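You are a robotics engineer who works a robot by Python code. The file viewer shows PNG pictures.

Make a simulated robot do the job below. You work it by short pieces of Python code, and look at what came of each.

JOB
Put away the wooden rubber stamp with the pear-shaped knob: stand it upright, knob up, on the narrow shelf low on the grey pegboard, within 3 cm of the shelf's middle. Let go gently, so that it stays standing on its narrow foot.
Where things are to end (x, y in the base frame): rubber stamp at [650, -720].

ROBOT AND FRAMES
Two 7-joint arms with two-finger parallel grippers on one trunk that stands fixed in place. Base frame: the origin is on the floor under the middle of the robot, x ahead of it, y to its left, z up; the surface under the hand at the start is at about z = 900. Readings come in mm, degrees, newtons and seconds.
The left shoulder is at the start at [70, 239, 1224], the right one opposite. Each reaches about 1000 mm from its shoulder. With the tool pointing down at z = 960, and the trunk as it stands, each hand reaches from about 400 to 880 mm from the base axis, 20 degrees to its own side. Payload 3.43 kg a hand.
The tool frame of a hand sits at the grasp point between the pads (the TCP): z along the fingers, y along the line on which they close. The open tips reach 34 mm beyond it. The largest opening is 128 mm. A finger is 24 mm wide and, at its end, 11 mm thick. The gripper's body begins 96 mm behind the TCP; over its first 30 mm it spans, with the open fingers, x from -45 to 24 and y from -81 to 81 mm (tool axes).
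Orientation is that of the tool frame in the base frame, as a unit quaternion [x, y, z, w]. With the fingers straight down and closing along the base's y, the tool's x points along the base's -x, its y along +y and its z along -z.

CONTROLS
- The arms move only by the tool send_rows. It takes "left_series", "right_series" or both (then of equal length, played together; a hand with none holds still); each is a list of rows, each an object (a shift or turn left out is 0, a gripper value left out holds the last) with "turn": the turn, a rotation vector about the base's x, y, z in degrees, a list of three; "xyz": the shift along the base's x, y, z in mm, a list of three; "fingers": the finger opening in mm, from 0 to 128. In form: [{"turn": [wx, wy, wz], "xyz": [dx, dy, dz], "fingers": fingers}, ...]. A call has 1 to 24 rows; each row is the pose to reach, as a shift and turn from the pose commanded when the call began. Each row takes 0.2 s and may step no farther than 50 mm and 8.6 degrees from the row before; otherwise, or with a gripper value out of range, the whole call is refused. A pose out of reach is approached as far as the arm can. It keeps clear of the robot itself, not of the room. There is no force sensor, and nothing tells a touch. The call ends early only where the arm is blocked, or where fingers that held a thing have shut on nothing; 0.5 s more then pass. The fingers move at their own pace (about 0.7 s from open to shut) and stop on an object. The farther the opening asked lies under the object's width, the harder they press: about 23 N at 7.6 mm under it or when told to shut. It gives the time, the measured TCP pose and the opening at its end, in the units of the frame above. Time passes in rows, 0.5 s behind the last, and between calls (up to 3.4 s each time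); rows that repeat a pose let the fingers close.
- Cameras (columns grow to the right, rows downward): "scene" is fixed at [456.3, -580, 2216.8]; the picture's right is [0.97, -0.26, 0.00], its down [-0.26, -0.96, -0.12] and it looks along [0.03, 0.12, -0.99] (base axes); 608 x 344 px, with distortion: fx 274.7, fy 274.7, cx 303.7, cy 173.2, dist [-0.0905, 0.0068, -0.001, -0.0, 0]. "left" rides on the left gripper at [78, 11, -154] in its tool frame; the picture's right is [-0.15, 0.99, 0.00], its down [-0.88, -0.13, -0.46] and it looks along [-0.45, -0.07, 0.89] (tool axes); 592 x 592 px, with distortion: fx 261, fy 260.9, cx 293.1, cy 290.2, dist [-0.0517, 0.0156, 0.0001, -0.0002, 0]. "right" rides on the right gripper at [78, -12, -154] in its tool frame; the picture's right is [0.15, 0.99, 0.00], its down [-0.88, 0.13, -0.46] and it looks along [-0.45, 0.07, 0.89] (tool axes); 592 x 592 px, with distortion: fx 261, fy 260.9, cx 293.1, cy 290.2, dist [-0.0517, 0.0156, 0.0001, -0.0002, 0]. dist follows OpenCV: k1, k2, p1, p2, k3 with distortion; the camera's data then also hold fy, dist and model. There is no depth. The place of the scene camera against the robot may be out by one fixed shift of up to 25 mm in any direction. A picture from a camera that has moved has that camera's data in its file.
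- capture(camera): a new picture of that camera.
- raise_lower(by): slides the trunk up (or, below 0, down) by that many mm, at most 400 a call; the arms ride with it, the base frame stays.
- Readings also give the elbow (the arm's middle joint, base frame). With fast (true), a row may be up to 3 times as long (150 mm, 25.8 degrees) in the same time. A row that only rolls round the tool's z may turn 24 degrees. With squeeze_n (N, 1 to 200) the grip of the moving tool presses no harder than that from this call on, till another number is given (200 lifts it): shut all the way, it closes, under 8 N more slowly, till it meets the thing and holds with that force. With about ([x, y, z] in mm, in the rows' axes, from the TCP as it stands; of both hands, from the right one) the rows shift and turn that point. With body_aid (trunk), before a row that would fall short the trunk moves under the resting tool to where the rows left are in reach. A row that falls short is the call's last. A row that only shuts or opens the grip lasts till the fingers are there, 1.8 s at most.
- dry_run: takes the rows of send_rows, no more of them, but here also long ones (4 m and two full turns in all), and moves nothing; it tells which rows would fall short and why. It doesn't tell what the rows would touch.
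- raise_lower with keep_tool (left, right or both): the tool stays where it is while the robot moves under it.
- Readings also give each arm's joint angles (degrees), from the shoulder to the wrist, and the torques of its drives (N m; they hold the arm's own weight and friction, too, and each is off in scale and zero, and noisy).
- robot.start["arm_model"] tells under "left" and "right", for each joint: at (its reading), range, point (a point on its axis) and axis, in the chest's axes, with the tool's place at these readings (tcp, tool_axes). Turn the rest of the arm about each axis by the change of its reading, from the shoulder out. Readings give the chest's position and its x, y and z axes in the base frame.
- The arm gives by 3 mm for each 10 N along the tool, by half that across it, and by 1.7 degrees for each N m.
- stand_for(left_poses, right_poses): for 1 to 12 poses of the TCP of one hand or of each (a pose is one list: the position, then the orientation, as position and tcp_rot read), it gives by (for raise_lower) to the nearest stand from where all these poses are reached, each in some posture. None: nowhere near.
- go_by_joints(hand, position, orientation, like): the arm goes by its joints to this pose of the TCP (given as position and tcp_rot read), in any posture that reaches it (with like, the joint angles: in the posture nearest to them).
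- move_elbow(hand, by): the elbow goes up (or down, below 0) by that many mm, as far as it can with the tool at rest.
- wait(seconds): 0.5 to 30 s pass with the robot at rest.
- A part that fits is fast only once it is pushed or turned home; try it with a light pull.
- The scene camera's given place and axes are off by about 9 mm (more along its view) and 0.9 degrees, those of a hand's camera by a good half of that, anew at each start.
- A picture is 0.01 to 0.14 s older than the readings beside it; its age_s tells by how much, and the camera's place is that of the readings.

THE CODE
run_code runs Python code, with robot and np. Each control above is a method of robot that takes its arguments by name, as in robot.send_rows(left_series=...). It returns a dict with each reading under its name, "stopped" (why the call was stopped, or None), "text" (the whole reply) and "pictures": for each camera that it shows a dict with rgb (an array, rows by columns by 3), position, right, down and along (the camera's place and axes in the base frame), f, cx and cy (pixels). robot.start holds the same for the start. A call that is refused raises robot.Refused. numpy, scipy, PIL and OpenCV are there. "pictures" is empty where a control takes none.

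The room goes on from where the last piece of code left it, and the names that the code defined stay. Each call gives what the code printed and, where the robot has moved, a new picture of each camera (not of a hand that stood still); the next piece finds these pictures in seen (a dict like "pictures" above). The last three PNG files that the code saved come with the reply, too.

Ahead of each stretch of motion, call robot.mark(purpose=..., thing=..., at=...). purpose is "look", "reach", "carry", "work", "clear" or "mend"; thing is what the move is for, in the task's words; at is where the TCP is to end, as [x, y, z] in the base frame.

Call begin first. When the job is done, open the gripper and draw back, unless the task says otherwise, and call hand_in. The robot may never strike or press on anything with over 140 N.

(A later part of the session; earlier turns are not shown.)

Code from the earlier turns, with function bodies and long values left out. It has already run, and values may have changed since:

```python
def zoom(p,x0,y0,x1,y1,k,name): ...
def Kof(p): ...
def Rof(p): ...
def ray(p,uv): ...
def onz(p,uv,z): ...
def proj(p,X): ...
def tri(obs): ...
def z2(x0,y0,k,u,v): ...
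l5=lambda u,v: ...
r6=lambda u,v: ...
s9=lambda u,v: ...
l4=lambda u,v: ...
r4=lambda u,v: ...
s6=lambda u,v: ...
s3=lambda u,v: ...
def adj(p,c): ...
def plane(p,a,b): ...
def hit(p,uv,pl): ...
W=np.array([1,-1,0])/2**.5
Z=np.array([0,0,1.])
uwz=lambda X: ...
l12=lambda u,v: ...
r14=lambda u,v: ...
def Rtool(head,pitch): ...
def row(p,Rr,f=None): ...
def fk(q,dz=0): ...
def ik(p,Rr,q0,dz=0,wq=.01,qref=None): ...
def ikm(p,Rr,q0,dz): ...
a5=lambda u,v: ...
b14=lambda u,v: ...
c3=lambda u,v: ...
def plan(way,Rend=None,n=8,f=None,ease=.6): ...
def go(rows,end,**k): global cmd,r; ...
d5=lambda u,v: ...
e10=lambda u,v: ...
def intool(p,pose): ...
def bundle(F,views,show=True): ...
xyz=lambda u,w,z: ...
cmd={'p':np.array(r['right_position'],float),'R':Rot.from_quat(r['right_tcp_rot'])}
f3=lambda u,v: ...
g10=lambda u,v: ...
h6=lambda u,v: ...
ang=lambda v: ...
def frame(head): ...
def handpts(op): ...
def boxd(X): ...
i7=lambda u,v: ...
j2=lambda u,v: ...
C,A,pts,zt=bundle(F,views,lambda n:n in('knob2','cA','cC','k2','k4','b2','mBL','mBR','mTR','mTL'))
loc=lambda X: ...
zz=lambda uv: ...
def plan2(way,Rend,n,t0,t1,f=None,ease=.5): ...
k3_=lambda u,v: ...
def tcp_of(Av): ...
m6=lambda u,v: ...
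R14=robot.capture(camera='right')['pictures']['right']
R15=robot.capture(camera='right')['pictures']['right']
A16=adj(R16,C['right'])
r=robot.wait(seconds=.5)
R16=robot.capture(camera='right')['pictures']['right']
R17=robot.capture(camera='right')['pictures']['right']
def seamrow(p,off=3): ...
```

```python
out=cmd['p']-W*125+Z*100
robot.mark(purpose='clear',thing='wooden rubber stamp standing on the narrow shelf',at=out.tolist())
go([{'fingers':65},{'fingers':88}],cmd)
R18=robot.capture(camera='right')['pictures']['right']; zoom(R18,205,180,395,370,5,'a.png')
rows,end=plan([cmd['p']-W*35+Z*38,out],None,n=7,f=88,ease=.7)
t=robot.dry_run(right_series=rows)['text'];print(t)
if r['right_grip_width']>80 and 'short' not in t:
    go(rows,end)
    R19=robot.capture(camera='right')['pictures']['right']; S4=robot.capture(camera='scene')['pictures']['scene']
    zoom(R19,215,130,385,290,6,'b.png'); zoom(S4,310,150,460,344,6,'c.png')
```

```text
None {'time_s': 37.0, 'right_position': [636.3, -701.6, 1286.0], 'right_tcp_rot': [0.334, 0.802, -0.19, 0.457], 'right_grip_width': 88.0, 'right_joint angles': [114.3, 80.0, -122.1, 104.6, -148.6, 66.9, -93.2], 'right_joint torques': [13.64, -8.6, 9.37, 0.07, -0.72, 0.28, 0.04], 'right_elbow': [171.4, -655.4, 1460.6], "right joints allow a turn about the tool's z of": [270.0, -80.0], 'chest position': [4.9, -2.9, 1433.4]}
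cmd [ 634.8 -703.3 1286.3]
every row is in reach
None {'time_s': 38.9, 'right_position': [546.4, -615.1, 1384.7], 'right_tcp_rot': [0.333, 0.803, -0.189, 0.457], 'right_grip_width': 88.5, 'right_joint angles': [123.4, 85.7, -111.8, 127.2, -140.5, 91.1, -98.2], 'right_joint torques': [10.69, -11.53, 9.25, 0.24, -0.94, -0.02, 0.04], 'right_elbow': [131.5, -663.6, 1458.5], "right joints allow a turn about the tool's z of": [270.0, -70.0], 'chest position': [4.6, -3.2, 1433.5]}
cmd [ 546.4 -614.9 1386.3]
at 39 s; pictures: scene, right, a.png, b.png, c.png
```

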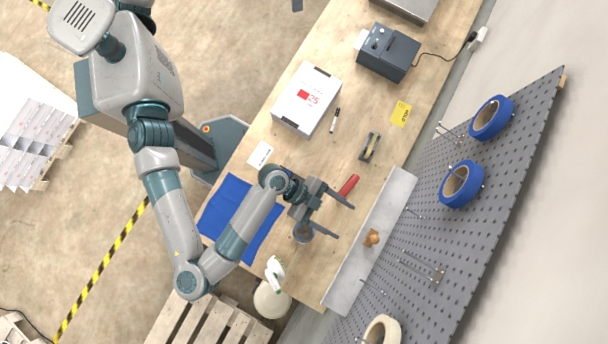

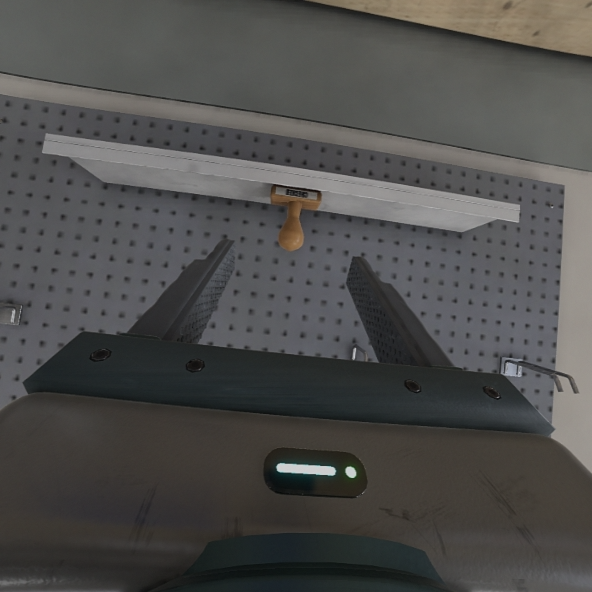

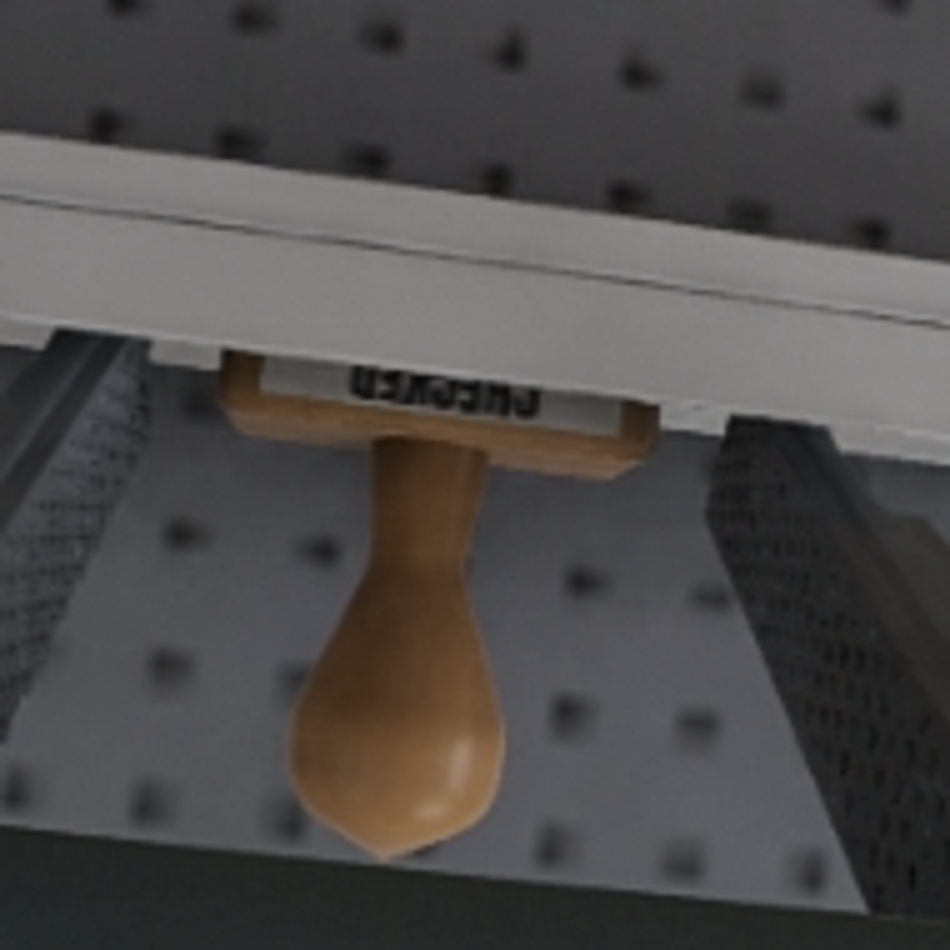

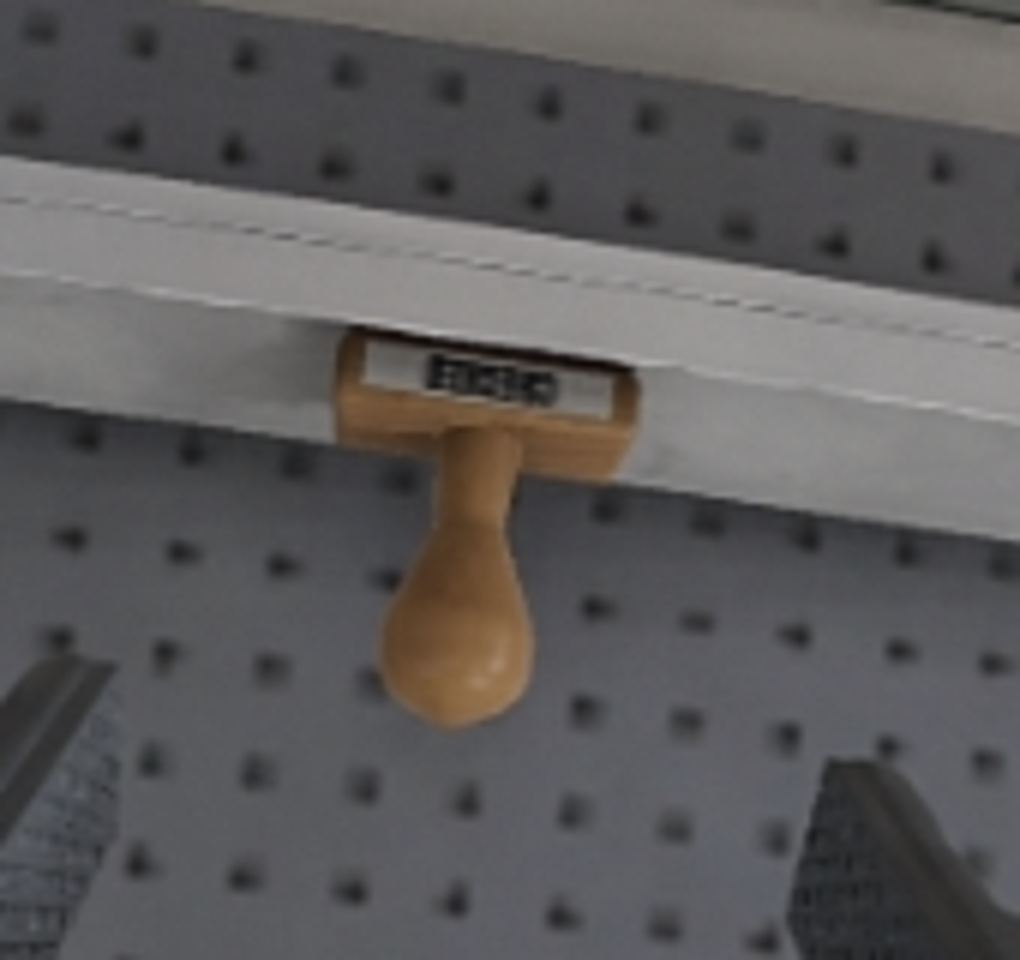

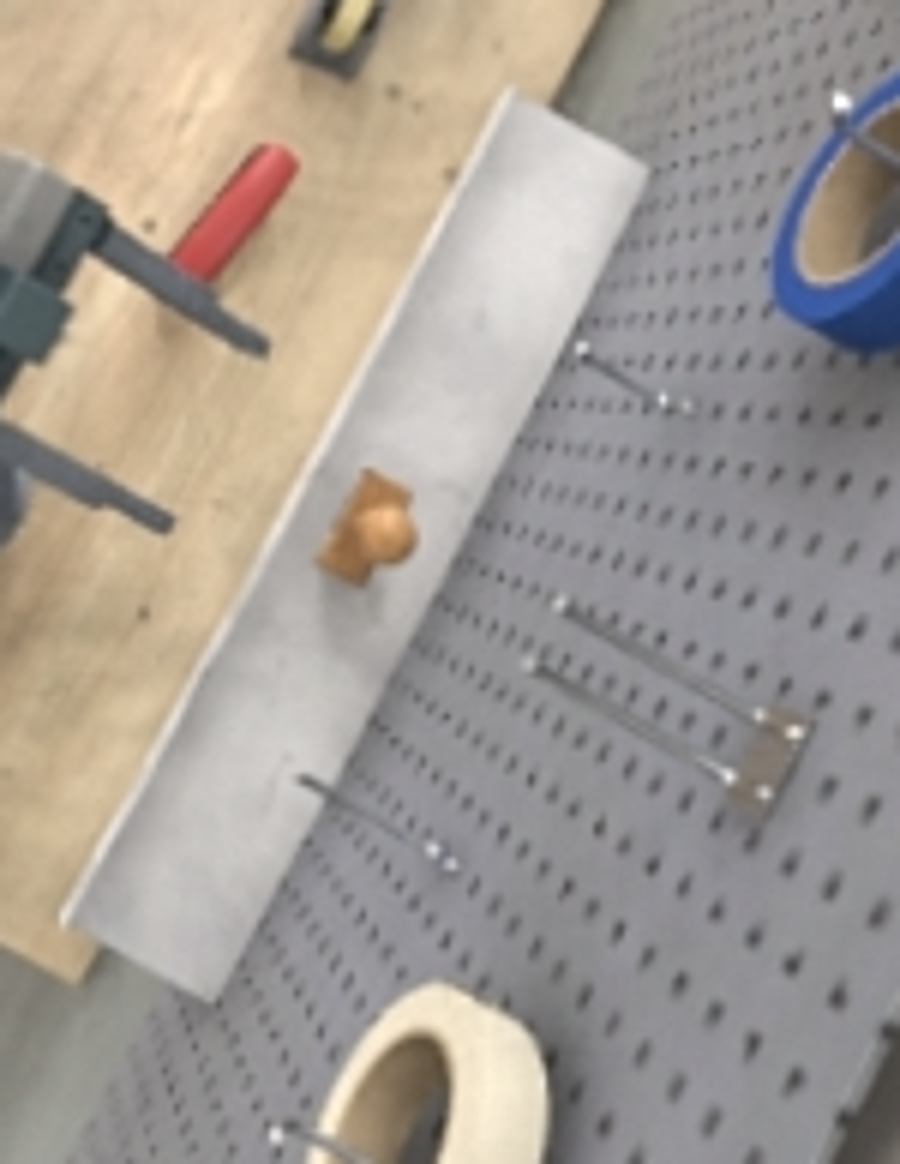

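```python
X,er=tri([(adj(R19,C['right']),z2(215,130,6,457,650)),(A['S'],s6(386,533))]); print('knob',X,er,np.linalg.norm(X[:2]-[650,-720]))
print('foot',onz(A['S'],s6(366,528),1273))
```

```text
knob [ 649.9 -715.1 1320.4] [1.7 1.7] 4.886959229091704
foot [ 651.3 -716.2 1273. ]
at 39 s; pictures: none, as the robot has not moved
```

Request:
hand_in()

```text
Handed in.
```

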